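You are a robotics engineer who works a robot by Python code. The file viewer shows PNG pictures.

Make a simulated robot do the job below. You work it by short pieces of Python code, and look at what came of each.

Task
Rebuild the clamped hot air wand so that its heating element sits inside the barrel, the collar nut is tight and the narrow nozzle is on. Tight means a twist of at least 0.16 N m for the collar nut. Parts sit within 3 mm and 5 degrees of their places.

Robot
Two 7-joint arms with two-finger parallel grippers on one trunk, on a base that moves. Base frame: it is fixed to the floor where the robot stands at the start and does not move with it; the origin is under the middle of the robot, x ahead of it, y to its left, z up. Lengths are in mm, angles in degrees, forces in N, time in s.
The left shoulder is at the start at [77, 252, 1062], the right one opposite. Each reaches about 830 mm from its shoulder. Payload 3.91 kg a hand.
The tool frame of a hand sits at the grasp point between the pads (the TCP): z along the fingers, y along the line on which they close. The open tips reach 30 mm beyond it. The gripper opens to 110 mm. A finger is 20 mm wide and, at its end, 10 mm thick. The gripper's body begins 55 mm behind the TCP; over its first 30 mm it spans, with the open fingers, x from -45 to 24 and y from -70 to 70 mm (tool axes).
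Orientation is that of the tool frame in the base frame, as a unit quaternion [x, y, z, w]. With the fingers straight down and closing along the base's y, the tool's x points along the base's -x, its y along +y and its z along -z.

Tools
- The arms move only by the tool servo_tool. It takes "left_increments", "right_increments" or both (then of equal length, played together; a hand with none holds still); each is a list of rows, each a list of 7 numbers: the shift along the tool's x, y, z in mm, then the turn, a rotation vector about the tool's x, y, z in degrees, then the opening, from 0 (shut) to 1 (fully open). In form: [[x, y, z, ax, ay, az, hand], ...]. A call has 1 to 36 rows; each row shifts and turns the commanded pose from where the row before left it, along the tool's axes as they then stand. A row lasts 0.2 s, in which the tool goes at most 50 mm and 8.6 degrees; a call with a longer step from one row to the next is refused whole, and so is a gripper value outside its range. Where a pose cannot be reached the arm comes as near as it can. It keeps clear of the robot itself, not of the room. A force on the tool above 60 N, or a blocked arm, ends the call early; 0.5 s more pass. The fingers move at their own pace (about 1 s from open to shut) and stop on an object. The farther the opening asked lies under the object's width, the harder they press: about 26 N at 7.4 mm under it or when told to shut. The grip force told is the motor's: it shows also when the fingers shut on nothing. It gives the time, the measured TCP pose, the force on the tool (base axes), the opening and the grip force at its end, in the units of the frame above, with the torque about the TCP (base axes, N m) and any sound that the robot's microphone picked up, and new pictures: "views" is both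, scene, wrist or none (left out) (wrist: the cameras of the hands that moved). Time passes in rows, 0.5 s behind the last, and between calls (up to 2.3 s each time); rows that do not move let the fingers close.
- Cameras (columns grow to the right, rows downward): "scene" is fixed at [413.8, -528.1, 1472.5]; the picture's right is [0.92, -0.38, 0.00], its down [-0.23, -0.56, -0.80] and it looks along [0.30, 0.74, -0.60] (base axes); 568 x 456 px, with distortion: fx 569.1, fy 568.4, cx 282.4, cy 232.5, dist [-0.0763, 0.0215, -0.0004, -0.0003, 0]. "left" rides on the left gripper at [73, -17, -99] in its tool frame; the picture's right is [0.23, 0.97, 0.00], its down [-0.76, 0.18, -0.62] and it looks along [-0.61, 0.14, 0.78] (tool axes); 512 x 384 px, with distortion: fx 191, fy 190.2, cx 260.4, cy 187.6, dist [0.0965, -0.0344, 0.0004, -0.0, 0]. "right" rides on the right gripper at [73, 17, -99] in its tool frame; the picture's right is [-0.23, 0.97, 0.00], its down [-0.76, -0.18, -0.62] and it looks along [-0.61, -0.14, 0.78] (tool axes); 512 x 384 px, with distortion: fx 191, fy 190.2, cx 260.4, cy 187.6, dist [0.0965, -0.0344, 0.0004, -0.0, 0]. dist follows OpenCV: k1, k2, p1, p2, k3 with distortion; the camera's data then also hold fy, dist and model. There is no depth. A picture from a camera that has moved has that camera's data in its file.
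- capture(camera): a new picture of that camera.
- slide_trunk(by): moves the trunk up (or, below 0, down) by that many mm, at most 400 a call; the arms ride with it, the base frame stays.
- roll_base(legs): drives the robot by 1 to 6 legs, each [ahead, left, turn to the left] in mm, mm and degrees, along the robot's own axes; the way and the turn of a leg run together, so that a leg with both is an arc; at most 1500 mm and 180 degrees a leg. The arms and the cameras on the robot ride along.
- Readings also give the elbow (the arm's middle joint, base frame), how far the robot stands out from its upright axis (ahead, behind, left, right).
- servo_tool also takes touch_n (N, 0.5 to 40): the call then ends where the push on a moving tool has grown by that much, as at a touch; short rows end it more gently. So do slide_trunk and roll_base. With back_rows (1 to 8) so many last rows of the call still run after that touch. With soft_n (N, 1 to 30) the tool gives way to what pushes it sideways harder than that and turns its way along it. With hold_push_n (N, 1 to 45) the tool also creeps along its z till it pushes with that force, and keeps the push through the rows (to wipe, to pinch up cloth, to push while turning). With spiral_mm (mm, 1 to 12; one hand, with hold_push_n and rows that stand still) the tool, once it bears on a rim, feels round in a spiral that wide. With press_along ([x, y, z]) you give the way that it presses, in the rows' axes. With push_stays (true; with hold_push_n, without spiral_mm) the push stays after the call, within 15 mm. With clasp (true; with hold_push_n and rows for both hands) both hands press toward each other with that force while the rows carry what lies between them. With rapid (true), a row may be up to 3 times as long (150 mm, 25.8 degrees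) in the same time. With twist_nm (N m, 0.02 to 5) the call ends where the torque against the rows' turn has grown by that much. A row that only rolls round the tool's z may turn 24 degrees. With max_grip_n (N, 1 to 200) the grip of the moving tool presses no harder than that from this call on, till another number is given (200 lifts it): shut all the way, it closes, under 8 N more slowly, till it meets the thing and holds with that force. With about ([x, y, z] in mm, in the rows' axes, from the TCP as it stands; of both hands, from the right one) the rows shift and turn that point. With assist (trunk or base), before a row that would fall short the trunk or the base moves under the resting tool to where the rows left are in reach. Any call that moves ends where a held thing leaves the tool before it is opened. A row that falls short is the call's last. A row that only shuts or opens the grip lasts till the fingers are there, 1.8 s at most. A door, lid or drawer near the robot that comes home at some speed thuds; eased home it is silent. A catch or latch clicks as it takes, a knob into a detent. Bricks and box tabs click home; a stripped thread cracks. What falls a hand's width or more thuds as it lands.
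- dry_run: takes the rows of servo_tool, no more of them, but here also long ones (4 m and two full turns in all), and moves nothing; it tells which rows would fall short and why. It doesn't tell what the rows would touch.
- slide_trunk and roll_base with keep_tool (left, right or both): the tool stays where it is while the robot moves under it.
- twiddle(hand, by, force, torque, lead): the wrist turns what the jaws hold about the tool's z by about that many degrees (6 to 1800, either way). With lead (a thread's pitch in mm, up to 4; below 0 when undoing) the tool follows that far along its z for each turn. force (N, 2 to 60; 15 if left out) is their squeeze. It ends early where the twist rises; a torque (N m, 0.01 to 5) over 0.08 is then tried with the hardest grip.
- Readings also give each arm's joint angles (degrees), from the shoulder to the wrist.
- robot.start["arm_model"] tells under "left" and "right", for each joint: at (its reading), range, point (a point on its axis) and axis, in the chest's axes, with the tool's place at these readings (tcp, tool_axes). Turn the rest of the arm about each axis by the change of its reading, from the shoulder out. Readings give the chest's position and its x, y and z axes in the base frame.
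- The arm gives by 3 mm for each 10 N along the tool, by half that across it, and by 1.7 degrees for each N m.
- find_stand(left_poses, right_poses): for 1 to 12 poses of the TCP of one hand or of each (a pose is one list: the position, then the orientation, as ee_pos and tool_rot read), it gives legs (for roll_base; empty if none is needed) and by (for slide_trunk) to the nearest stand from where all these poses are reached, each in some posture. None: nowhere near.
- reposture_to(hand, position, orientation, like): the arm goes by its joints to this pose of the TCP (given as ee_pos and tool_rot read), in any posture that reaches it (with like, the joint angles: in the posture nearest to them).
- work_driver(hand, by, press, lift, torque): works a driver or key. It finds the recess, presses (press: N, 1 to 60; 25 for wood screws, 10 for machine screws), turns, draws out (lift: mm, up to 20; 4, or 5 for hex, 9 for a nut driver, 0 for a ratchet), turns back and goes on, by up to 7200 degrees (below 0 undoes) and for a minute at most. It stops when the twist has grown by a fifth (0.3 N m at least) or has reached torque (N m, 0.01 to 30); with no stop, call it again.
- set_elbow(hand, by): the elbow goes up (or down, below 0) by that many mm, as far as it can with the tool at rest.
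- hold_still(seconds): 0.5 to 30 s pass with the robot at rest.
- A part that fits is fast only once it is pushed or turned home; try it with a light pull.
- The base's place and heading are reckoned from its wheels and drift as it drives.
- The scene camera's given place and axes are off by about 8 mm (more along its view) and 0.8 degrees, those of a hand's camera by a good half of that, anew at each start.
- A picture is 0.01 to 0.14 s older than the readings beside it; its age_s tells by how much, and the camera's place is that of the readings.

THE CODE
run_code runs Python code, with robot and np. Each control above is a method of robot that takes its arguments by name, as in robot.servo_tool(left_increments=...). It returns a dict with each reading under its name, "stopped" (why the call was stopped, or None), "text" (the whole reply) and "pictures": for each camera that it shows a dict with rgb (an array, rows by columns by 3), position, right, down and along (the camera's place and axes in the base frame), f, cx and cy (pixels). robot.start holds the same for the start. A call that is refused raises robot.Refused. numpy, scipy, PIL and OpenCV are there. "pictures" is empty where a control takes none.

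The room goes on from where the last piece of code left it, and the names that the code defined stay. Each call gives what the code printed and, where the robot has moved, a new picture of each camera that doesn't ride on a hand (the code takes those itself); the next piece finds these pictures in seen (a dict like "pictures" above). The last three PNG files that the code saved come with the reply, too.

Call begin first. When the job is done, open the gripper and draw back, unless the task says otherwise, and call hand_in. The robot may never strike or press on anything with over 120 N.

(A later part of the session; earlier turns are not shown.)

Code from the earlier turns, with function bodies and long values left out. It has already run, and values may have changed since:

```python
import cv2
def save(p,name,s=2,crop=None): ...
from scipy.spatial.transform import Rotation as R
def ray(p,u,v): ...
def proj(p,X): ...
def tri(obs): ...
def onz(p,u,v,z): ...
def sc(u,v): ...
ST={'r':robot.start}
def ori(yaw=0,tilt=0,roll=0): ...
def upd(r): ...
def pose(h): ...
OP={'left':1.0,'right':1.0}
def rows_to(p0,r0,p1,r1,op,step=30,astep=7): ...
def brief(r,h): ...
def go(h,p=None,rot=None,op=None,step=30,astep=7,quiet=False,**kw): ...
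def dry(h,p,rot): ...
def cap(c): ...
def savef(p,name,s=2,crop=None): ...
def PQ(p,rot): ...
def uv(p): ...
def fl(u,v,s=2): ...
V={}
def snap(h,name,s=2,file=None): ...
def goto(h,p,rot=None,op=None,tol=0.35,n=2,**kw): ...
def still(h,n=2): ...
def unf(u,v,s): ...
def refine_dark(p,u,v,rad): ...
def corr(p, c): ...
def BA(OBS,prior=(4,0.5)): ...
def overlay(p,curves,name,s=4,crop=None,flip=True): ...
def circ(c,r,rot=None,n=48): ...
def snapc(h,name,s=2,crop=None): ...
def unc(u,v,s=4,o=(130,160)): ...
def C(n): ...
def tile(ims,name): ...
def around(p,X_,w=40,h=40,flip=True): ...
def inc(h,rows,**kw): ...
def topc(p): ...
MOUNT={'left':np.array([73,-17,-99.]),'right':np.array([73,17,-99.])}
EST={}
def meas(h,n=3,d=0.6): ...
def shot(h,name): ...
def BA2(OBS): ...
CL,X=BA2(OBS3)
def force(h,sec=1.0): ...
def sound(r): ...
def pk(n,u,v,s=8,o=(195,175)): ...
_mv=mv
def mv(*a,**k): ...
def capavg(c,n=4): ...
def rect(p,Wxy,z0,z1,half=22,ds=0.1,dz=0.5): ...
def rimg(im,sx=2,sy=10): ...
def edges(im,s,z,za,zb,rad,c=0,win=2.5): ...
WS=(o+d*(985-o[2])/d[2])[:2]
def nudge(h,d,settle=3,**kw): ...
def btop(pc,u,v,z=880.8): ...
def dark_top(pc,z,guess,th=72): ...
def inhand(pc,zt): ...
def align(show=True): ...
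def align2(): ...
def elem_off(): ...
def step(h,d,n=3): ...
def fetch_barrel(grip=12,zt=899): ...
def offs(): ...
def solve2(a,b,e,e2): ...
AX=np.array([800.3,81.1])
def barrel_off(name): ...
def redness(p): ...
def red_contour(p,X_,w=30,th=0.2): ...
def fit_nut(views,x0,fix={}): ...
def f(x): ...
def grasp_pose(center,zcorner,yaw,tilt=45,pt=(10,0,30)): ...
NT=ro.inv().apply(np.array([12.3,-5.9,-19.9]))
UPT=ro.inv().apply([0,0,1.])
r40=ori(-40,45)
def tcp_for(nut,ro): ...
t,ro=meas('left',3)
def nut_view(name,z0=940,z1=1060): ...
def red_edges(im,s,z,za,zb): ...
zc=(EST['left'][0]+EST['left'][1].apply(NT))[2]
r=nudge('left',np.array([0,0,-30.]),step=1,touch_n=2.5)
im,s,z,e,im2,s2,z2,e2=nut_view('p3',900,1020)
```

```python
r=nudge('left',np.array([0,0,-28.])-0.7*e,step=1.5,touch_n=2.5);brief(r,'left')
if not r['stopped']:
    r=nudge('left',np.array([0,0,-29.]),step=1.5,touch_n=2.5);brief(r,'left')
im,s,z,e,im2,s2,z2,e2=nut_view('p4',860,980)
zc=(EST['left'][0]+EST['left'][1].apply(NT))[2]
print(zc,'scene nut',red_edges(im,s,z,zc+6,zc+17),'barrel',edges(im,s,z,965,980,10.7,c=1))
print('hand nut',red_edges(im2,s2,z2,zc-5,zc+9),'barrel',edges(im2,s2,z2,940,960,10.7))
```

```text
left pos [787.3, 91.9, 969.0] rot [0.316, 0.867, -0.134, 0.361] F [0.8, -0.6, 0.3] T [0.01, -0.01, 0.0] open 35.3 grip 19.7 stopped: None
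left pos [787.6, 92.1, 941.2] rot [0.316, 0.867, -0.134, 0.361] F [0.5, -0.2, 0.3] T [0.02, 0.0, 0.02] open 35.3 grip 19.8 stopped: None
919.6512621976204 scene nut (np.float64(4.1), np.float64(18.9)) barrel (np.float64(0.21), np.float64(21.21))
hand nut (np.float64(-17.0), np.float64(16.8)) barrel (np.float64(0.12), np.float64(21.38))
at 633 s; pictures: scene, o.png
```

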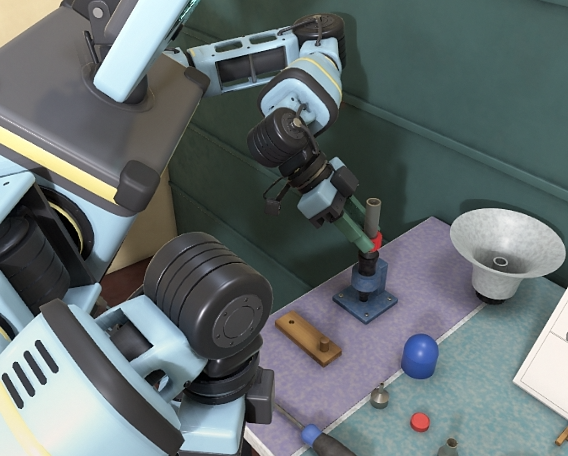

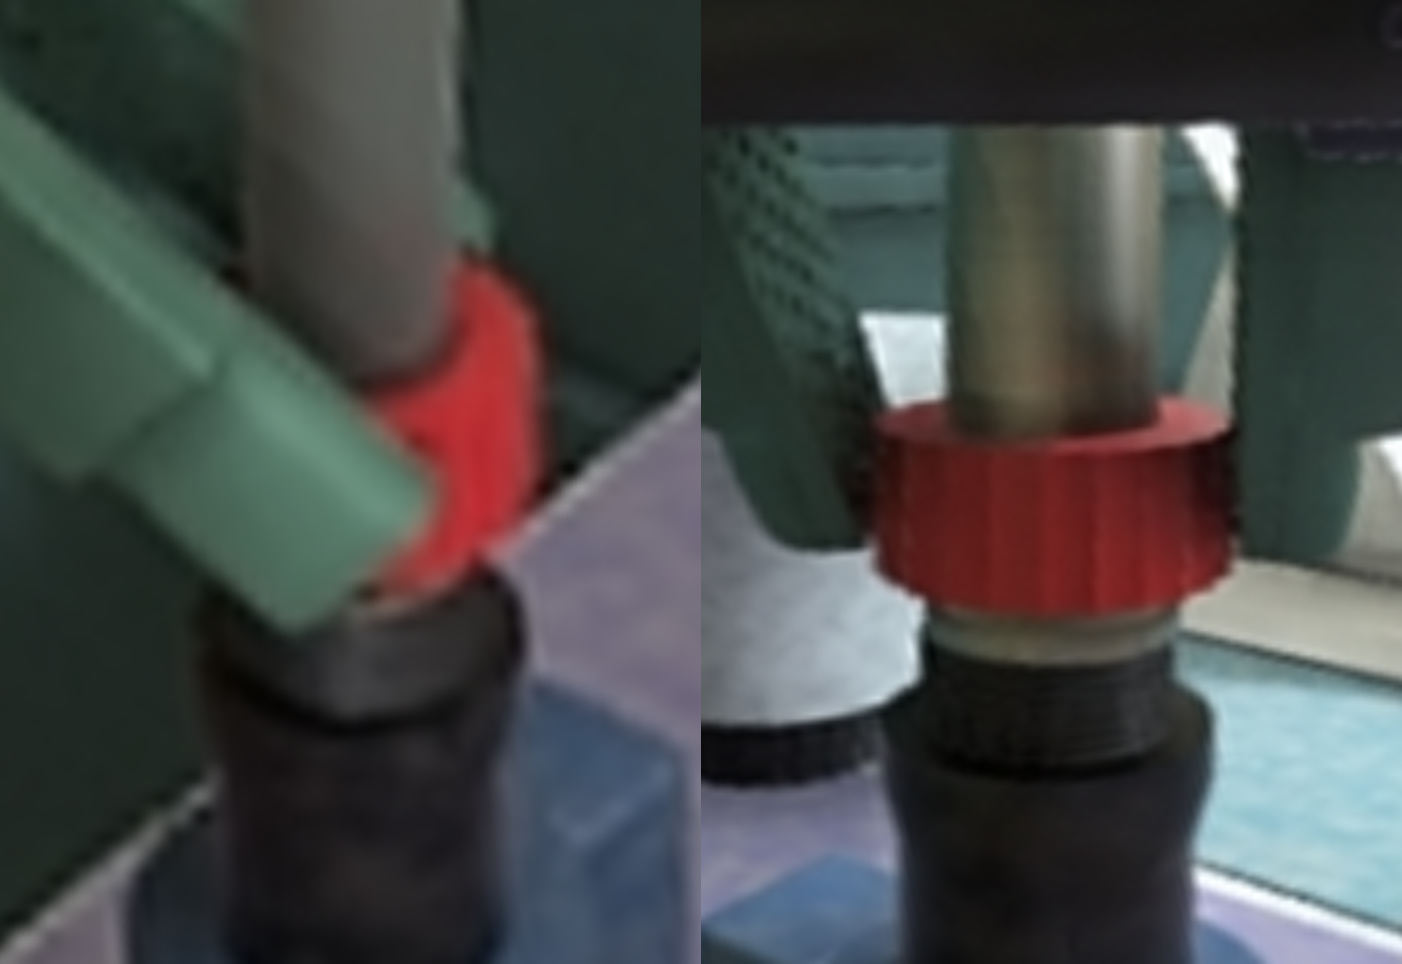

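```python
r=nudge('left',np.array([0,0,-22.])-0.2*e2,step=0.7,touch_n=3);brief(r,'left')
force('left')
im,s,z,e,im2,s2,z2,e2=nut_view('p5',860,980)
```

```text
>> stopped in row 19 (left hand): the force on the tool changed by as much as was asked; the commanded pose now lies on the row's line, as far along as the tool got
left pos [787.0, 92.7, 928.5] rot [0.316, 0.867, -0.133, 0.362] F [0.2, 0.4, 0.8] T [0.02, -0.02, 0.0] open 35.3 grip 19.6 stopped: stopped in row 19 (left hand): the force on the tool changed by as much as was asked; the commanded pose now lies on the row's line, as far along as the tool got
F [2.6 0.9 1.2] T [ 0.03 -0.04  0.03] open 35.3 grip 20.3
at 638 s; pictures: scene, o.png
```

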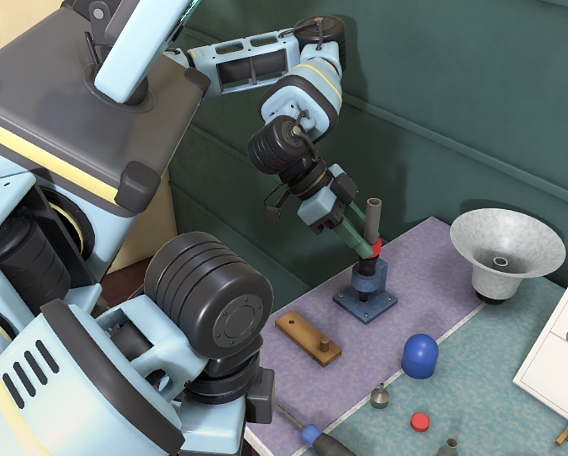

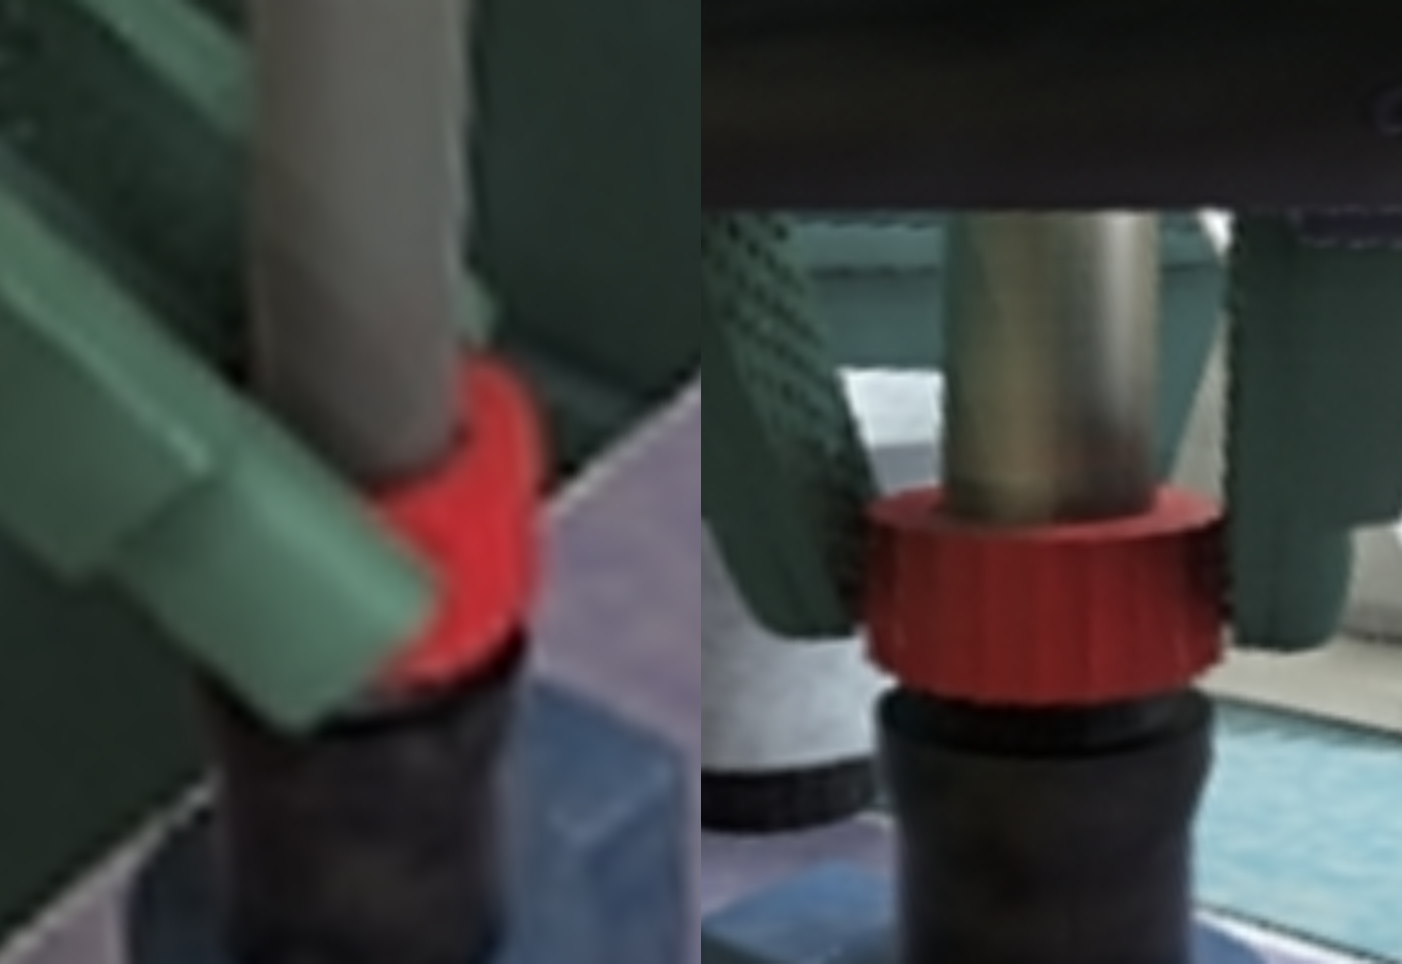

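```python
t=np.array([787.3,92.2,928.0]);ro=pose('left')[1];EST['left']=(t,ro)
NT=ro.inv().apply(np.array([*AX,908.])-t);UPT=ro.inv().apply([0,0,1.]);print(NT,UPT)
def orbit_rows(deg,dz=0,da=5,op=None):
    n=int(np.ceil(abs(deg)/da));Rs=R.from_rotvec(np.radians(deg/n)*UPT)
    sh=NT-Rs.apply(NT)+UPT*dz/n
    return [[*map(float,sh),*map(float,UPT*deg/n),OP['left'] if op is None else op] for i in range(n)]
print(robot.dry_run(left_increments=orbit_rows(-150,0,7.5))['text'])
print(robot.dry_run(left_increments=orbit_rows(75,0,7.5))['text'])
def yaw_now():
    zv=pose('left')[1].apply([0,0,1]);return np.degrees(np.arctan2(zv[1],zv[0]))
def axis_T(n=3):
    Fs=[];Ts=[]
    for i in range(n):
        r=upd(robot.hold_still(seconds=0.5));sound(r);Fs.append(r['left_mean force']);Ts.append(r['left_wrist_torque'])
    F=np.mean(Fs,0);T=np.mean(Ts,0);ro=pose('left')[1];Ta=T+np.cross(-ro.apply(NT)/1000,F)
    return F,Ta
def orbit(deg,dz=0,da=5,settle=2,n=2,**kw):
    rows=orbit_rows(deg,dz,da)+[[0,0,0,0,0,0,OP['left']]]*settle
    r=upd(robot.servo_tool(left_increments=rows,**kw));sound(r)
    F,Ta=axis_T(n);t,ro=pose('left');c=t+ro.apply(NT)
    print('yaw',round(yaw_now(),1),'nut',c.round(1),'F',F.round(1),'Tax',Ta.round(2),'open',ST['r']['left_opening'],'tilt',np.degrees(np.arccos(ro.apply(UPT)[2].clip(-1,1))).round(2))
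    return r,F,Ta
r=inc('left',[[*(-UPT*0.7),0,0,0],[0]*6,[0]*6]);print(axis_T())
for i in range(2):
    r,F,Ta=orbit(-15,-0.1,3,twist_nm=0.2)
```

```text
[ 2.22111133 -0.08173608 26.2158346 ] [-0.71156618 -0.00183749 -0.70261667]
every row is in reach
every row is in reach
(array([3.10333333, 1.45333333, 0.49666667]), array([ 0.00644633,  0.03519   , -0.00334033]))
yaw -55.0 nut [800.9  80.4 907.8] F [-0.5 -0.6  0.5] Tax [ 0.01 -0.01 -0.05] open 35.3 tilt 0.13
yaw -70.0 nut [800.6  80.7 908. ] F [0.8 0.1 0.1] Tax [ 0.01  0.02 -0.01] open 35.3 tilt 0.1
at 645 s; pictures: scene
```

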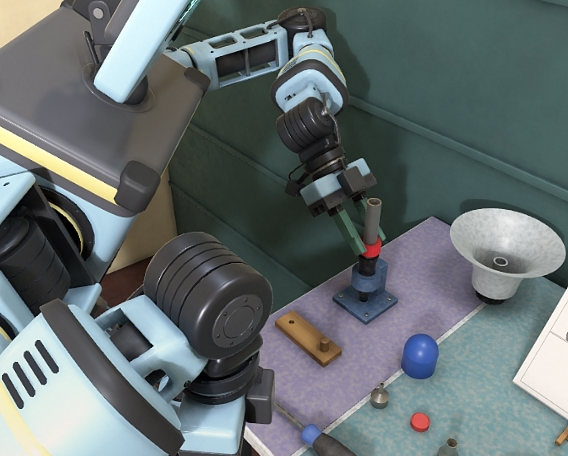

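```python
r=inc('left',[[*(-UPT*1.2),0,0,0],[0]*6,[0]*6]);print(axis_T(2))
for i in range(3):
    r,F,Ta=orbit(-30,-0.13,3,twist_nm=0.2)
    if r['stopped']:break
im,s,z,e,im2,s2,z2,e2=nut_view('p6',860,980)
print(ST['r']['left_joint angles'],ST['r']['left_elbow'])
```

```text
(array([ 2.52 , -0.84 ,  2.615]), array([-0.00098654,  0.18029218,  0.00410383]))
yaw -99.8 nut [800.5  81.6 908.8] F [ 2.2 -1.5  5.2] Tax [-0.02  0.08  0.01] open 35.3 tilt 0.13
yaw -130.1 nut [802.   81.7 907.9] F [ 4.7 -1.9  3.4] Tax [ 0.11  0.21 -0.03] open 35.3 tilt 0.44
yaw -160.2 nut [800.7  81.2 906.5] F [ 2.9 -1.   2.7] Tax [0.07 0.05 0.02] open 35.3 tilt 0.19
[120.8, 26.6, -87.9, 81.1, 133.2, -82.8, -80.6] [870.4, 432.8, 1053.7]
at 658 s; pictures: scene, o.png
```

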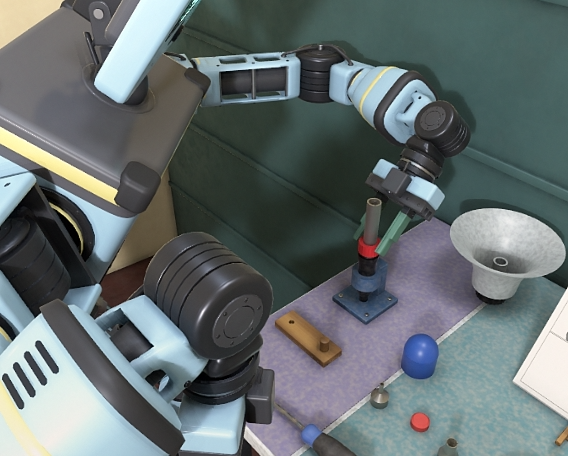

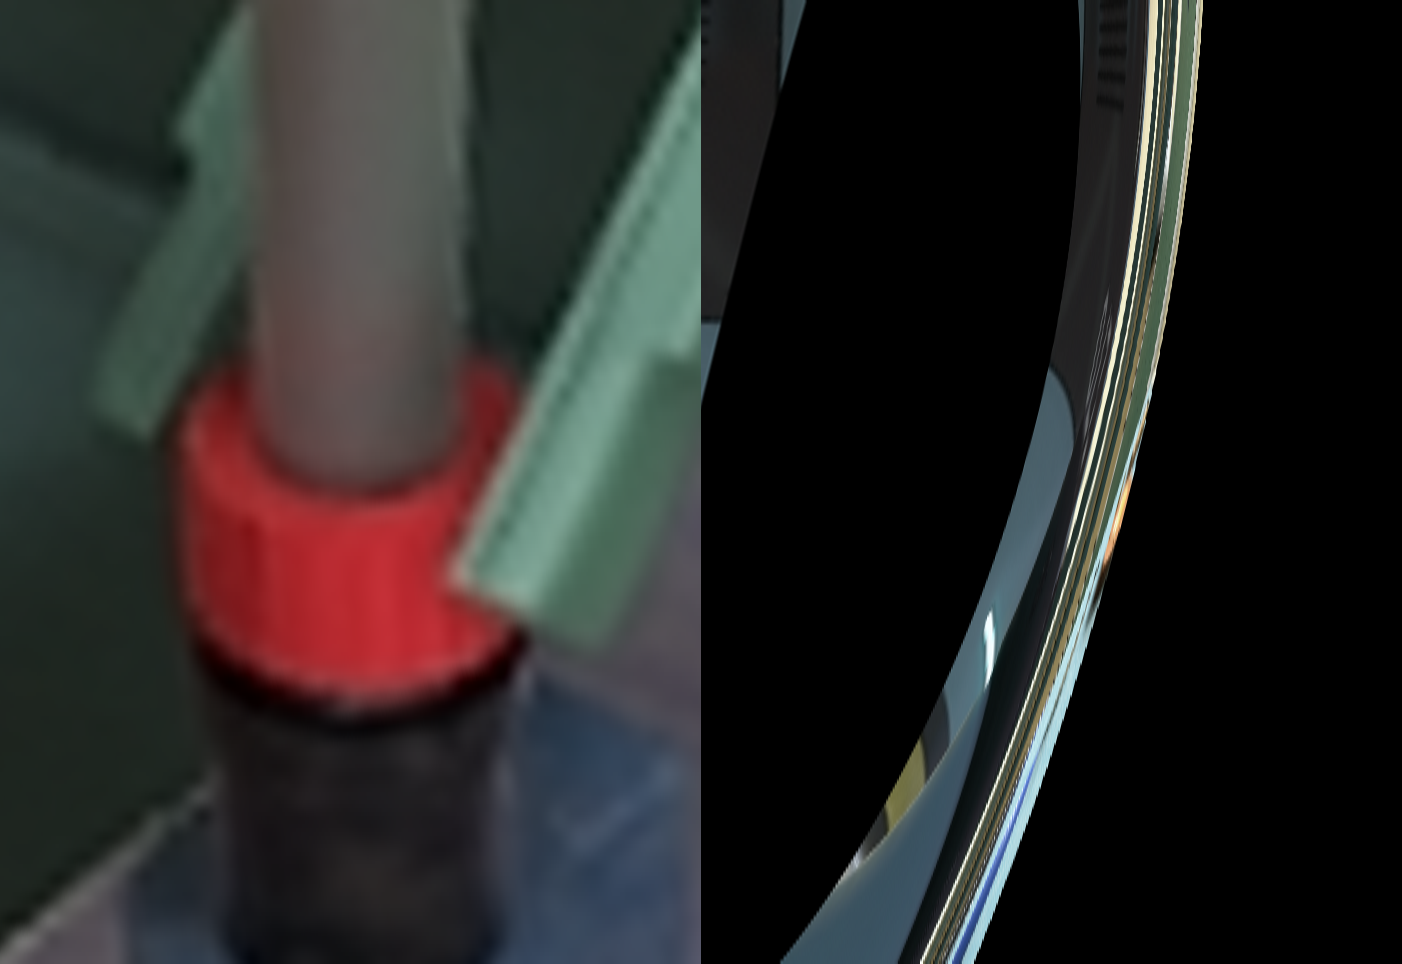

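```python
for j in range(5):
    r=inc('left',[[*(UPT*0.7),0,0,0],[0]*6,[0]*6,[0]*6]);sound(r);print(r['left_ee_pos'],r['left_mean force'])
    if r['left_mean force'][2]<-2.5:break
print(j)
```

```text
[816.8, 86.9, 926.5] [1.19, 0.0, 3.16]
[816.8, 86.9, 926.5] [0.68, 0.03, 0.72]
[816.8, 86.9, 926.5] [0.29, 0.27, -0.07]
[816.8, 86.9, 926.5] [-0.33, -2.52, -2.36]
[816.8, 86.9, 926.5] [1.24, -4.43, -2.78]
4
at 662 s; pictures: scene
```

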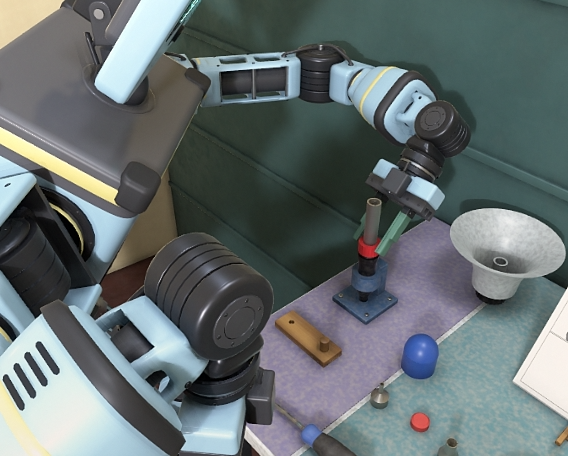

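```python
r=inc('left',[[*(-UPT*1.4),0,0,0],[0]*6,[0]*6]);print(r['left_mean force'])
def release():
    OP['left']=0.46;r=inc('left',[[0]*6]*4);sound(r)
def swing_back(yaw1,zc):
    # open hand: orbit back, then settle on the axis by averaged readings
    y0=yaw_now();rows=orbit_rows(yaw1-y0,0,7)+[[0,0,0,0,0,0,OP['left']]]*2
    r=upd(robot.servo_tool(left_increments=rows));sound(r)
    t,ro=meas('left',2)
    r1=ori(yaw1,45);return _mv('left',np.array([*AX,zc])-r1.apply(NT),r1,step=3,quiet=True)
def nut_height(name):
    p=dict(capavg('left',3));t,ro=EST['left'];p['position']=t+ro.apply(MOUNT['left']);p['ee']=(t,ro);V[name]=p;pc=corr(p,CL)
    im2,s2,z2,e2=rect(pc,AX,865,935,half=35,dz=0.25)
    return rimg(im2,1,2.5),im2,s2,z2
NT0=NT.copy()
release()
NT=np.array([3.5,0,24.]);UPT=np.array([-np.sqrt(.5),0,-np.sqrt(.5)])
swing_back(0,907.5)
meas('left',2)
a,im2,s2,z2=nut_height('q1');a.save('o.png')
print(red_edges(im2,s2,z2,900,910),ST['r']['left_joint angles'])
```

```text
[1.89, -4.22, -0.05]
meas [787.13  83.   927.98] sd [1.01 0.26 0.68] yaw/tilt [  0.69 -44.81   0.78]
meas [785.96  79.65 927.15] sd [0.53 0.47 0.52] yaw/tilt [-3.900e-01 -4.492e+01 -4.000e-02]
(np.float64(-16.6), np.float64(17.2)) [142.4, 4.4, -106.8, 113.2, 70.6, -99.9, 133.7]
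at 675 s; pictures: scene, o.png
```

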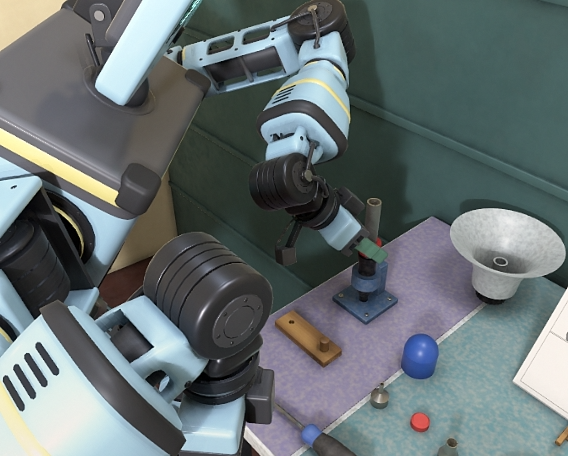

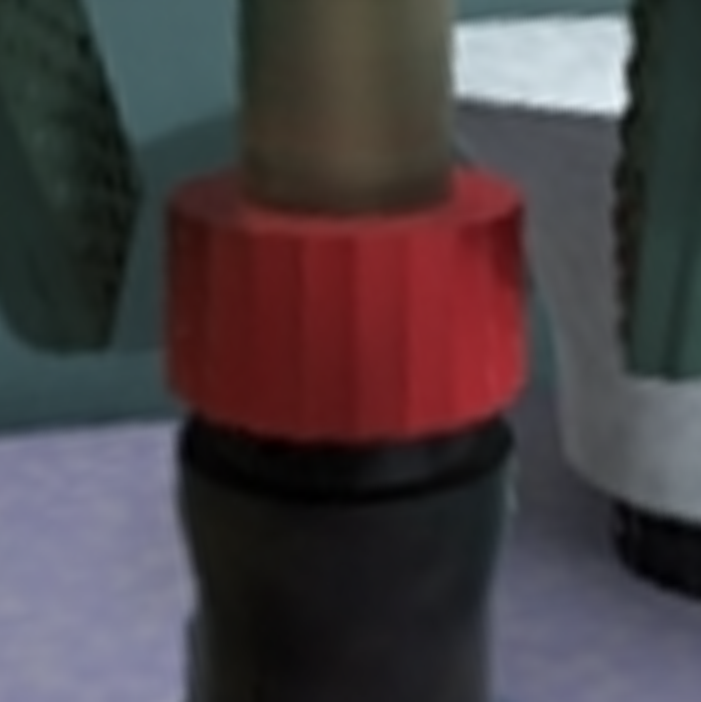

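```python
def centre(zc,gain=0.75):
    t,ro=EST['left'];d=np.array([*AX,zc])-(t+ro.apply(NT))
    if np.linalg.norm(d)>0.5:nudge('left',d*gain)
def grip(n):
    OP['left']=0.365;r=inc('left',[[0]*6]*2);sound(r)
    OP['left']=0.0;r=inc('left',[[0]*6]*6,max_grip_n=n);sound(r);print('grip',r['left_opening'],r['left_gripper_force'],r['left_mean force'])
TOT=120.
def stroke(end=-160,part=40,pitch=1.5,tw=0.13):
    global TOT
    while yaw_now()>end+2:
        y0=yaw_now();d=max(-part,end-y0)
        r,F,Ta=orbit(d,pitch*d/360,3,twist_nm=tw);TOT+=y0-yaw_now()
        if Ta[2]>0.1 or 'heard' in r['text']:return True
        if r['stopped'] and 'twist' not in r['stopped'] and 'torque' not in r['stopped']:return True
        if abs(F[2])>3:inc('left',[[*(UPT*np.sign(F[2])*0.6),0,0,0],[0]*6])
    return False
centre(907.5);grip(10)
print(stroke(),TOT)
```

```text
grip 35.6 9.7 [0.24, 1.98, -0.01]
yaw -39.5 nut [800.5  82.  907.1] F [ 0.4  2.8 -0. ] Tax [-0.01 -0.02 -0.01] open 35.6 tilt 0.28
yaw -80.0 nut [801.4  82.  906.9] F [ 2.   2.4 -0.2] Tax [0.03 0.05 0.  ] open 35.6 tilt 0.53
yaw -119.7 nut [801.5  81.5 907.1] F [ 2.5  2.3 -0.1] Tax [ 0.02 -0.03  0.02] open 35.6 tilt 0.28
yaw -160.6 nut [800.8  80.8 907.4] F [ 2.6 -0.3  0.1] Tax [0.12 0.01 0.04] open 35.6 tilt 0.3
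False 281.05438822437605
at 696 s; pictures: scene
```

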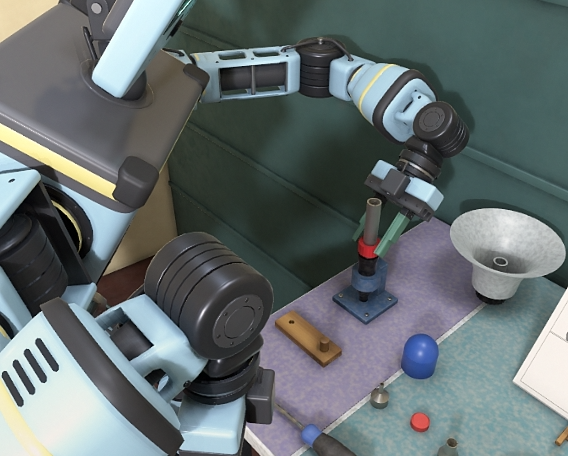

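```python
AX=np.array([800.8,81.5]);ZC=907.0;imgs=[a]
def gap(im2,s2,z2):
    col=im2[:,np.abs(s2)<6].mean(1);rd=col[:,0]-col[:,1];idx=np.nonzero(rd>0.5*np.percentile(rd,85))[0]
    zb=z2[idx[-1]];m=(z2<zb-0.5)&(z2>878);g=col.sum(1);gg=np.gradient(cv2.GaussianBlur(g[:,None],(0,0),2)[:,0])
    return round(zb,2),round(z2[m][np.argmax(gg[m])],2)
print('gap0',gap(im2,s2,z2))
def cycle(g=10):
    global ZC
    release();swing_back(0,ZC);meas('left',2)
    a,im2,s2,z2=nut_height('q');imgs.append(a);print('gap',gap(im2,s2,z2),'TOT',round(TOT))
    centre(ZC);grip(g);done=stroke();ZC-=0.66;return done
for k in range(2):
    if cycle():break
tile([i.resize((400,400)) for i in imgs],'o.png');print(TOT)
```

```text
gap0 (np.float64(891.25), np.float64(884.75))
meas [784.94  81.1  927.08] sd [0.41 0.75 0.59] yaw/tilt [  0.78 -44.92   0.7 ]
meas [786.65  80.47 926.04] sd [1.04 1.19 0.89] yaw/tilt [  0.12 -44.92   0.3 ]
gap (np.float64(889.75), np.float64(883.75)) TOT 281
grip 34.8 9.7 [-0.49, -2.2, -0.05]
yaw -39.7 nut [801.8  81.3 907.7] F [ 1.3 -1.8  0.1] Tax [0.07 0.02 0.02] open 34.8 tilt 0.01
yaw -79.7 nut [800.7  80.9 908.2] F [ 1.4 -3.  -0.1] Tax [ 0.08  0.02 -0.02] open 34.8 tilt 0.35
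yaw -120.0 nut [800.6  80.9 907.3] F [ 2.5 -0.3  0.1] Tax [-0.01 -0.01  0.04] open 34.8 tilt 0.09
yaw -159.6 nut [802.2  80.6 906.7] F [ 3.5 -7.4  0.1] Tax [0.14 0.01 0.05] open 34.8 tilt 0.25
meas [784.62  81.38 926.22] sd [0.64 0.52 1.02] yaw/tilt [ -0.51 -44.67  -0.33]
meas [786.47  82.65 926.18] sd [0.57 1.08 0.79] yaw/tilt [ -0.06 -45.39  -0.15]
gap (np.float64(889.25), np.float64(884.0)) TOT 441
grip 35.5 8.2 [-0.09, -0.73, 0.1]
yaw -39.8 nut [800.   81.5 905.6] F [2.6 2.3 0.2] Tax [-0.04  0.06  0.04] open 35.5 tilt 0.42
yaw -79.3 nut [800.9  81.9 906.8] F [ 2.5  2.4 -0.2] Tax [-0.02  0.07  0.04] open 35.5 tilt 0.22
yaw -119.2 nut [800.4  80.7 904.7] F [3.9 1.8 0.2] Tax [0.04 0.07 0.04] open 35.5 tilt 0.64
yaw -159.3 nut [801.4  81.7 905. ] F [ 3.9 -1.6  0. ] Tax [ 0.03 -0.1   0.01] open 35.3 tilt 0.47
599.8682819860983
at 762 s; pictures: scene, o.png
```

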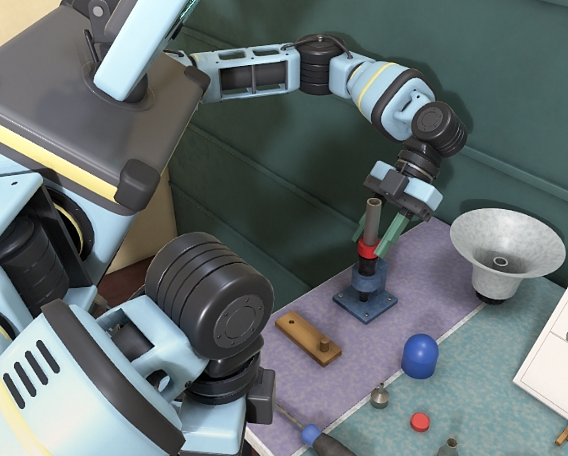

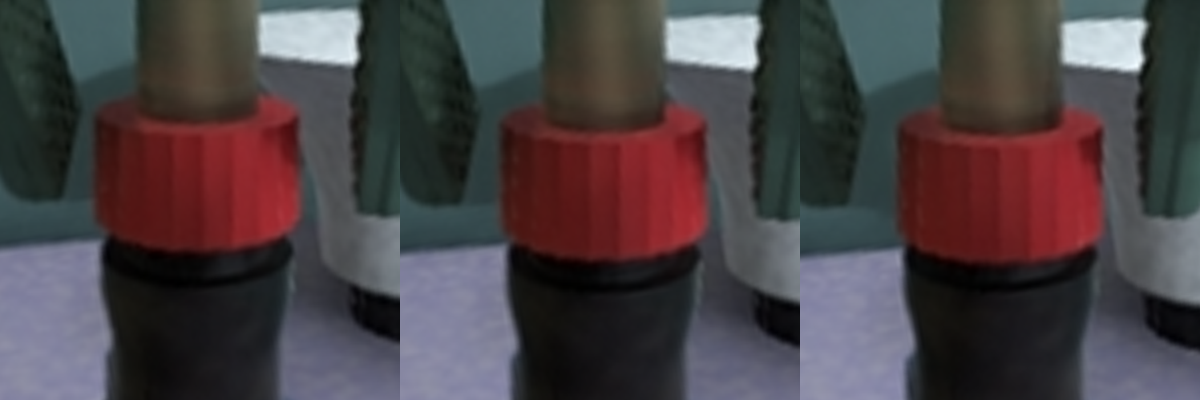

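```python
for k in range(3):
    done=cycle()
    if done:break
tile([i.resize((400,400)) for i in imgs[-3:]],'o.png');print(done,TOT)
```

```text
meas [784.45  81.63 925.37] sd [0.72 0.7  0.45] yaw/tilt [ -0.51 -45.28  -0.34]
meas [786.5   81.12 925.83] sd [0.66 0.32 0.81] yaw/tilt [ -0.51 -45.28  -0.34]
gap (np.float64(889.75), np.float64(885.25)) TOT 600
grip 35.5 10.0 [-0.2, -0.24, 0.3]
yaw -39.8 nut [801.6  82.1 906.2] F [3.  3.2 2.8] Tax [-0.01  0.    0.04] open 35.5 tilt 0.07
yaw -80.0 nut [801.   82.4 905.4] F [3.6 0.9 2.9] Tax [-0.    0.14  0.02] open 35.5 tilt 0.34
yaw -119.5 nut [801.9  82.8 905.6] F [ 4.  -1.   0.2] Tax [0.11 0.09 0.01] open 35.5 tilt 0.56
yaw -159.5 nut [801.2  83.2 905.4] F [ 4.5 -1.  -0.3] Tax [0.15 0.08 0.05] open 35.5 tilt 0.39
meas [784.29  82.26 924.91] sd [1.09 0.6  0.4 ] yaw/tilt [ -1.21 -44.91  -1.12]
meas [787.5   81.65 924.03] sd [0.69 0.88 0.74] yaw/tilt [  0.34 -45.03   0.51]
gap (np.float64(888.25), np.float64(884.5)) TOT 759
grip 34.7 9.9 [-0.13, 0.38, -0.08]
yaw -39.2 nut [802.5  81.4 905. ] F [ 0.3  2.8 -0.1] Tax [0.02 0.05 0.02] open 34.7 tilt 0.34
yaw -79.4 nut [801.8  81.2 904.7] F [2.  1.2 0.3] Tax [0.   0.07 0.04] open 34.6 tilt 0.25
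yaw -119.5 nut [801.8  80.7 905.4] F [ 3.1 -1.1  0.1] Tax [ 0.01  0.05 -0.03] open 34.7 tilt 0.11
yaw -159.4 nut [800.8  81.7 904.5] F [ 2.5 -1.3  0. ] Tax [ 0.03 -0.01  0.02] open 34.7 tilt 0.21
meas [785.55  80.96 924.51] sd [0.93 0.39 0.78] yaw/tilt [ -0.57 -45.03  -0.49]
meas [786.49  81.35 923.87] sd [1.11 0.98 0.59] yaw/tilt [-2.400e-01 -4.513e+01  3.000e-02]
gap (np.float64(888.25), np.float64(885.25)) TOT 919
grip 35.4 10.4 [-0.33, -1.92, -0.04]
yaw -39.9 nut [801.   80.5 904.5] F [-1.7 -0.4 -1.7] Tax [ 0.03 -0.06  0.03] open 35.4 tilt 0.29
yaw -79.6 nut [801.3  80.2 904.8] F [-1.  -3.1  0.1] Tax [ 0.07 -0.03  0.01] open 35.4 tilt 0.15
yaw -120.0 nut [800.9  80.1 904.7] F [ 0.  -3.  -0.1] Tax [0.06 0.   0.02] open 35.2 tilt 0.19
yaw -159.9 nut [800.6  80.8 904. ] F [-0.8 -1.9 -0.3] Tax [ 0.06 -0.03 -0.02] open 35.1 tilt 0.19
False 1079.0982285613802
at 860 s; pictures: scene, o.png
```

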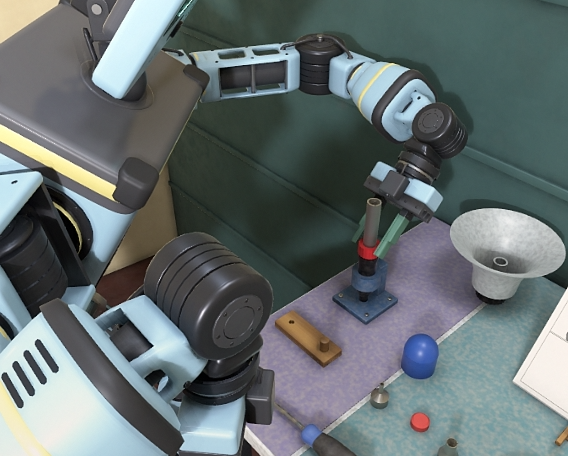

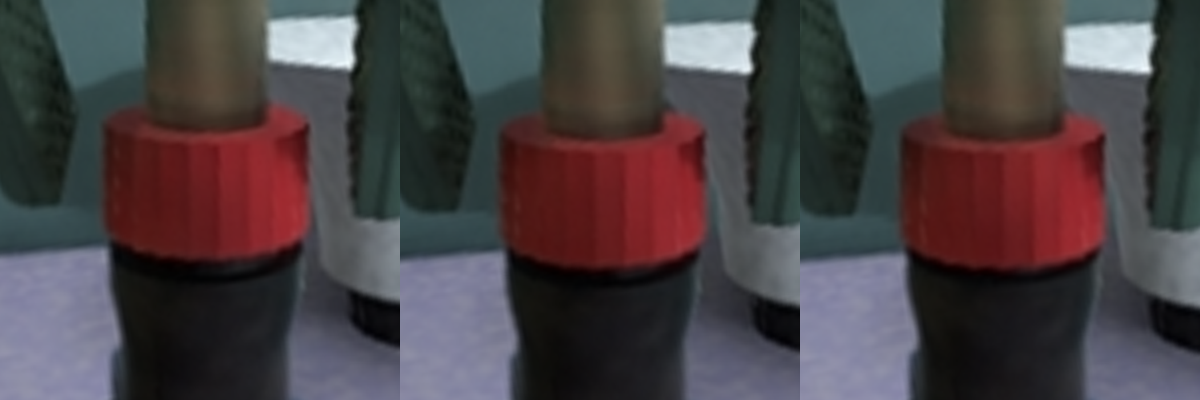

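```python
for k in range(3):
    done=cycle()
    if done:break
tile([i.resize((400,400)) for i in imgs[-3:]],'o.png');print(done,TOT)
```

```text
yaw -81.9 nut [801.9  74.6 900.6] F [-0.5 -0.2 -0.1] Tax [ 0.01 -0.1  -0.03] open 35.1 tilt 0.64
   >> stopped in row 2 (left hand): the torque grew by the amount asked; the commanded pose is now the measured one
yaw -82.6 nut [801.8  74.6 900.6] F [ 0.3 -0.   0.2] Tax [ 0.02  0.01 -0.04] open 35.1 tilt 0.61
   >> stopped in row 2 (left hand): the torque grew by the amount asked; the commanded pose is now the measured one
yaw -83.6 nut [801.6  74.4 900.6] F [ 0.3 -0.2 -0.1] Tax [ 0.02 -0.03 -0.02] open 35.1 tilt 0.5
   >> stopped in row 2 (left hand): the torque grew by the amount asked; the commanded pose is now the measured one
yaw -84.0 nut [801.7  74.4 900.6] F [ 0.1 -0.2  0.2] Tax [ 0.   -0.04 -0.06] open 34.8 tilt 0.55
   >> stopped in row 2 (left hand): the torque grew by the amount asked; the commanded pose is now the measured one
yaw -84.9 nut [801.9  75.4 900.5] F [-0.6 -0.4  0.3] Tax [0.02 0.01 0.03] open 34.9 tilt 0.65
   >> stopped in row 2 (left hand): the torque grew by the amount asked; the commanded pose is now the measured one
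yaw -85.6 nut [801.8  75.  900.5] F [-0.2 -1.4  0.3] Tax [ 0.03 -0.08 -0.1 ] open 35.0 tilt 0.65
   >> stopped in row 2 (left hand): the torque grew by the amount asked; the commanded pose is now the measured one
yaw -86.6 nut [801.1  73.7 901. ] F [ 0.7 -1.3  0. ] Tax [-0.02 -0.05 -0.1 ] open 35.3 tilt 0.74
   >> stopped in row 2 (left hand): the torque grew by the amount asked; the commanded pose is now the measured one
yaw -87.3 nut [801.   74.2 901. ] F [ 0.5 -0.7  0.1] Tax [-0.03 -0.07  0.  ] open 35.2 tilt 0.65
   >> stopped in row 2 (left hand): the torque grew by the amount asked; the commanded pose is now the measured one
yaw -88.2 nut [800.9  73.7 901. ] F [ 0.7 -0.2  0.3] Tax [ 0.01  0.02 -0.11] open 35.4 tilt 0.8
   >> stopped in row 2 (left hand): the torque grew by the amount asked; the commanded pose is now the measured one
yaw -89.7 nut [801.4  72.2 900.1] F [ 0.7 -1.2  0.3] Tax [ 0.04 -0.04 -0.12] open 35.5 tilt 0.78
   >> stopped in row 2 (left hand): the torque grew by the amount asked; the commanded pose is now the measured one
yaw -91.0 nut [801.2  72.4 900.1] F [0.6 0.2 0.3] Tax [ 0.02 -0.02 -0.13] open 35.3 tilt 0.63
   >> stopped in row 2 (left hand): the torque grew by the amount asked; the commanded pose is now the measured one
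yaw -92.5 nut [801.   72.1 900. ] F [ 1.2 -0.4  0.5] Tax [ 0.02 -0.03 -0.2 ] open 35.9 tilt 0.71
   >> stopped in row 2 (left hand): the torque grew by the amount asked; the commanded pose is now the measured one
yaw -93.8 nut [800.1  72.6 901. ] F [ 0.3 -2.3  0.3] Tax [ 0.01  0.01 -0.18] open 35.6 tilt 0.8
   >> stopped in row 3 (left hand): the torque grew by the amount asked; the commanded pose is now the measured one
yaw -100.3 nut [799.9  73.7 900.7] F [ 1.4 -0.8  0.6] Tax [ 0.02  0.   -0.19] open 35.4 tilt 1.0
   >> stopped in row 7 (left hand): the torque grew by the amount asked; the commanded pose is now the measured one
yaw -117.6 nut [796.6  73.4 900.9] F [0.2 0.3 0.3] Tax [-0.    0.05 -0.03] open 35.3 tilt 1.02
   >> stopped in row 2 (left hand): the torque grew by the amount asked; the commanded pose is now the measured one
yaw -118.6 nut [796.5  73.5 900.9] F [-0.  -0.2  0.2] Tax [-0.07 -0.08 -0.11] open 35.4 tilt 0.98
   >> stopped in row 2 (left hand): the torque grew by the amount asked; the commanded pose is now the measured one
yaw -119.7 nut [796.5  73.9 900.9] F [ 1.3 -0.3  0. ] Tax [-0.04 -0.05 -0.13] open 35.5 tilt 0.98
   >> stopped in row 2 (left hand): the torque grew by the amount asked; the commanded pose is now the measured one
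yaw -121.1 nut [796.7  72.9 900.7] F [-0.8 -2.4 -0. ] Tax [-0.04 -0.1  -0.14] open 35.3 tilt 1.11
   >> stopped in row 3 (left hand): the torque grew by the amount asked; the commanded pose is now the measured one
yaw -123.1 nut [796.7  73.6 900.7] F [0.8 0.1 0.2] Tax [-0.03 -0.02 -0.13] open 35.6 tilt 0.93
   >> stopped in row 2 (left hand): the torque grew by the amount asked; the commanded pose is now the measured one
yaw -124.6 nut [796.4  73.5 900.6] F [0.5 0.2 0.1] Tax [-0.   -0.06 -0.19] open 35.7 tilt 0.92
   >> stopped in row 2 (left hand): the torque grew by the amount asked; the commanded pose is now the measured one
yaw -126.0 nut [796.   73.3 900.6] F [ 0.3 -1.1  0.3] Tax [-0.01 -0.03 -0.23] open 35.8 tilt 0.95
   >> stopped in row 3 (left hand): the torque grew by the amount asked; the commanded pose is now the measured one
yaw -127.4 nut [795.3  74.7 901.1] F [0.7 0.3 0.1] Tax [-0.02 -0.01 -0.13] open 35.8 tilt 0.86
   >> stopped in row 7 (left hand): the torque grew by the amount asked; the commanded pose is now the measured one
yaw -142.1 nut [794.1  75.2 900.5] F [-0.  -0.5  0.2] Tax [-0.03 -0.02 -0.02] open 34.7 tilt 1.23
   >> stopped in row 2 (left hand): the torque grew by the amount asked; the commanded pose is now the measured one
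yaw -143.2 nut [794.1  75.5 900.5] F [-0.2 -1.5  0.1] Tax [-0.01 -0.03 -0.04] open 34.5 tilt 1.19
   >> stopped in row 2 (left hand): the torque grew by the amount asked; the commanded pose is now the measured one
yaw -144.5 nut [794.2  75.8 900.5] F [-0.1 -0.3  0.1] Tax [-0.06 -0.03 -0.03] open 35.0 tilt 1.27
   >> stopped in row 2 (left hand): the torque grew by the amount asked; the commanded pose is now the measured one
yaw -144.8 nut [793.9  75.7 900.5] F [-1.3 -1.5  0.1] Tax [-0.04 -0.05  0.  ] open 35.1 tilt 1.31
   >> stopped in row 2 (left hand): the torque grew by the amount asked; the commanded pose is now the measured one
yaw -146.0 nut [794.   76.  900.5] F [ 0.4 -1.   0.4] Tax [-0.04 -0.06 -0.02] open 35.1 tilt 1.27
   >> stopped in row 2 (left hand): the torque grew by the amount asked; the commanded pose is now the measured one
yaw -146.9 nut [793.6  75.7 900.1] F [ 0.3  0.5 -0. ] Tax [-0.06 -0.04 -0.08] open 35.4 tilt 1.38
   >> stopped in row 2 (left hand): the torque grew by the amount asked; the commanded pose is now the measured one
yaw -147.6 nut [793.7  76.  900.2] F [ 0.5 -0.4  0.2] Tax [ 0.01 -0.01 -0.04] open 35.5 tilt 1.32
   >> stopped in row 2 (left hand): the torque grew by the amount asked; the commanded pose is now the measured one
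yaw -148.5 nut [793.8  76.2 900.2] F [ 0.6 -0.5 -0.2] Tax [ 0.01 -0.01 -0.09] open 35.5 tilt 1.41
   >> stopped in row 2 (left hand): the torque grew by the amount asked; the commanded pose is now the measured one
yaw -150.0 nut [793.6  76.3 900.2] F [-0.8  0.6  0.2] Tax [ 0.01 -0.02 -0.04] open 35.5 tilt 1.4
   >> stopped in row 2 (left hand): the torque grew by the amount asked; the commanded pose is now the measured one
yaw -150.9 nut [794.2  76.7 900.7] F [ 1.2 -0.3  0. ] Tax [-0.03 -0.04 -0.11] open 35.5 tilt 1.42
   >> stopped in row 2 (left hand): the torque grew by the amount asked; the commanded pose is now the measured one
yaw -152.0 nut [794.   76.8 900.6] F [ 0.1 -0.3 -0. ] Tax [ 0.03  0.03 -0.09] open 35.5 tilt 1.41
   >> stopped in row 2 (left hand): the torque grew by the amount asked; the commanded pose is now the measured one
yaw -152.9 nut [793.6  76.8 900.6] F [-1.2 -0.4 -0.1] Tax [-0.   -0.02 -0.17] open 35.6 tilt 1.42
   >> stopped in row 2 (left hand): the torque grew by the amount asked; the commanded pose is now the measured one
yaw -154.0 nut [793.5  76.9 900.7] F [ 0.2 -0.5 -0.1] Tax [-0.02 -0.03 -0.14] open 35.6 tilt 1.56
   >> stopped in row 3 (left hand): the torque grew by the amount asked; the commanded pose is now the measured one
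yaw -155.9 nut [791.5  76.4 900.2] F [-0.1 -0.2  0. ] Tax [ 0.02 -0.01 -0.19] open 35.6 tilt 1.5
   >> stopped in row 3 (left hand): the torque grew by the amount asked; the commanded pose is now the measured one
yaw -157.0 nut [791.6  76.5 900.2] F [0.5 0.3 0.1] Tax [ 0.03  0.02 -0.15] open 35.6 tilt 1.4
   >> stopped in row 3 (left hand): the torque grew by the amount asked; the commanded pose is now the measured one
yaw -158.0 nut [791.4  76.7 900.3] F [-0.2 -0.   0.3] Tax [ 0.   -0.02 -0.18] open 35.6 tilt 1.54
False 1556.2578017365481
at 1074 s; pictures: scene, o.png
```

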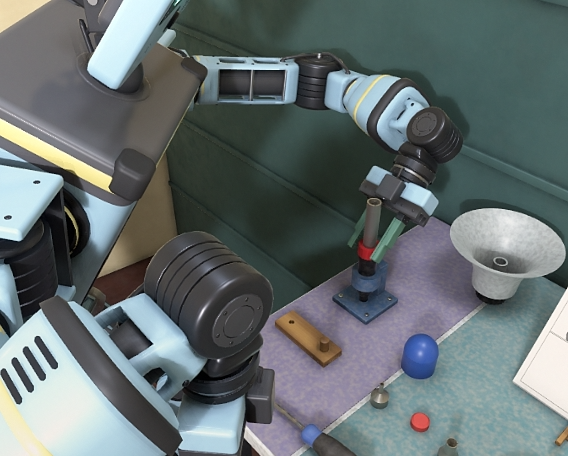

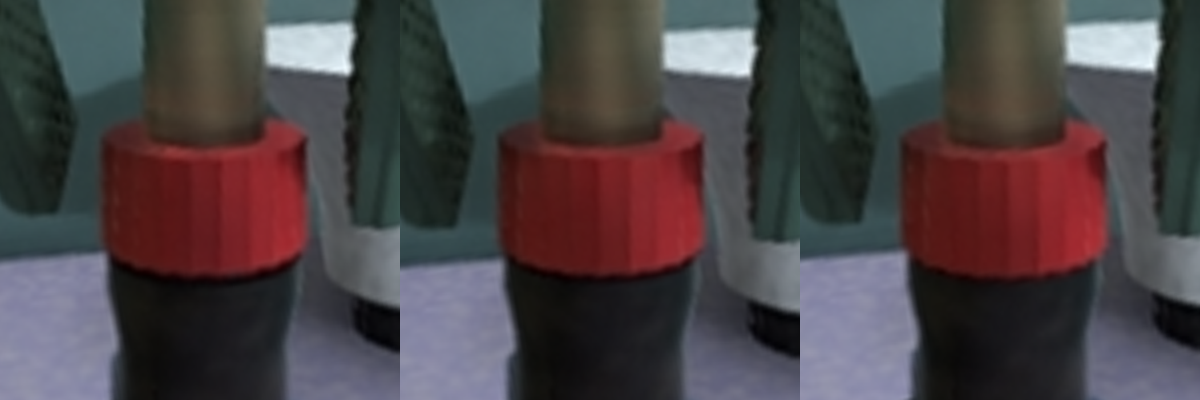

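```python
print(ST['r']['text'])
release()
t,ro=meas('left',2)
r1=ori(-158,45)
_mv('left',np.array([*AX,902.5])-r1.apply(NT),r1,step=2,touch_n=4)
swing_back(-40,902.5)
t,ro=meas('left',3);centre(902.5)
a,im2,s2,z2=nut_height('q9')
SE=capavg('scene',3);im,s,z,e=rect(SE,WS,860,1020,half=35)
tile([a,rimg(im,1,2.2)],'o.png');print(gap(im2,s2,z2))
```

```text
clock: 1073.7
left_ee_pos: [805.3, 82.3, 919.3]
left_tool_rot: [0.902, 0.176, -0.388, 0.075]
left_contact_force: [0.0, -0.4, -0.4]
left_mean force: [-0.17, -0.03, 0.48]
left_wrist_torque: [-0.02, 0.0, -0.18]
left_opening: 35.6
left_gripper_force: 10.6
left_joint angles: [113.3, 26.9, -82.2, 83.2, 127.5, -81.5, -77.3]
left_elbow: [866.4, 437.0, 1037.2]
right_ee_pos: [472.8, -229.5, 999.0]
right_tool_rot: [0.234, 0.972, -0.001, 0.0]
right_contact_force: [0.5, -0.9, -0.1]
right_mean force: [-0.05, 0.23, -0.16]
right_wrist_torque: [0.0, 0.0, 0.0]
right_opening: 109.9
right_gripper_force: 0.1
right_joint angles: [113.2, 87.9, -57.9, 131.3, -74.0, 108.0, -134.3]
right_elbow: [188.5, -295.6, 1086.8]
trunk travel left (down, up): [-340.0, 174.0]
robot x, y, heading: [352.0, 276.9, -27.1]
stands out: [644.0, 308.0, 448.0, 652.0]
chest position: [405.7, 249.8, 1087.6]
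chest axes: [[0.7595, -0.3906, -0.5201], [0.4574, 0.8893, 0.0], [0.4625, -0.2379, 0.8541]]
stops so far: 1
meas [806.8   83.95 919.75] sd [0.69 0.38 1.1 ] yaw/tilt [-148.86   42.05  -21.99]
left pos [812.8, 86.1, 921.9] rot [0.907, 0.177, -0.376, 0.073] F [0.8, 0.3, -0.5] T [-0.02, -0.01, 0.0] open 50.8 grip 0.0 stopped: None
meas [788.21  90.87 923.51] sd [0.29 1.3  0.61] yaw/tilt [-49.86 -32.59 -32.62]
meas [789.66  90.82 921.41] sd [0.67 0.54 0.58] yaw/tilt [-50.17 -33.04 -32.86]
(np.float64(885.75), np.float64(883.75))
at 1089 s; pictures: scene, o.png
```

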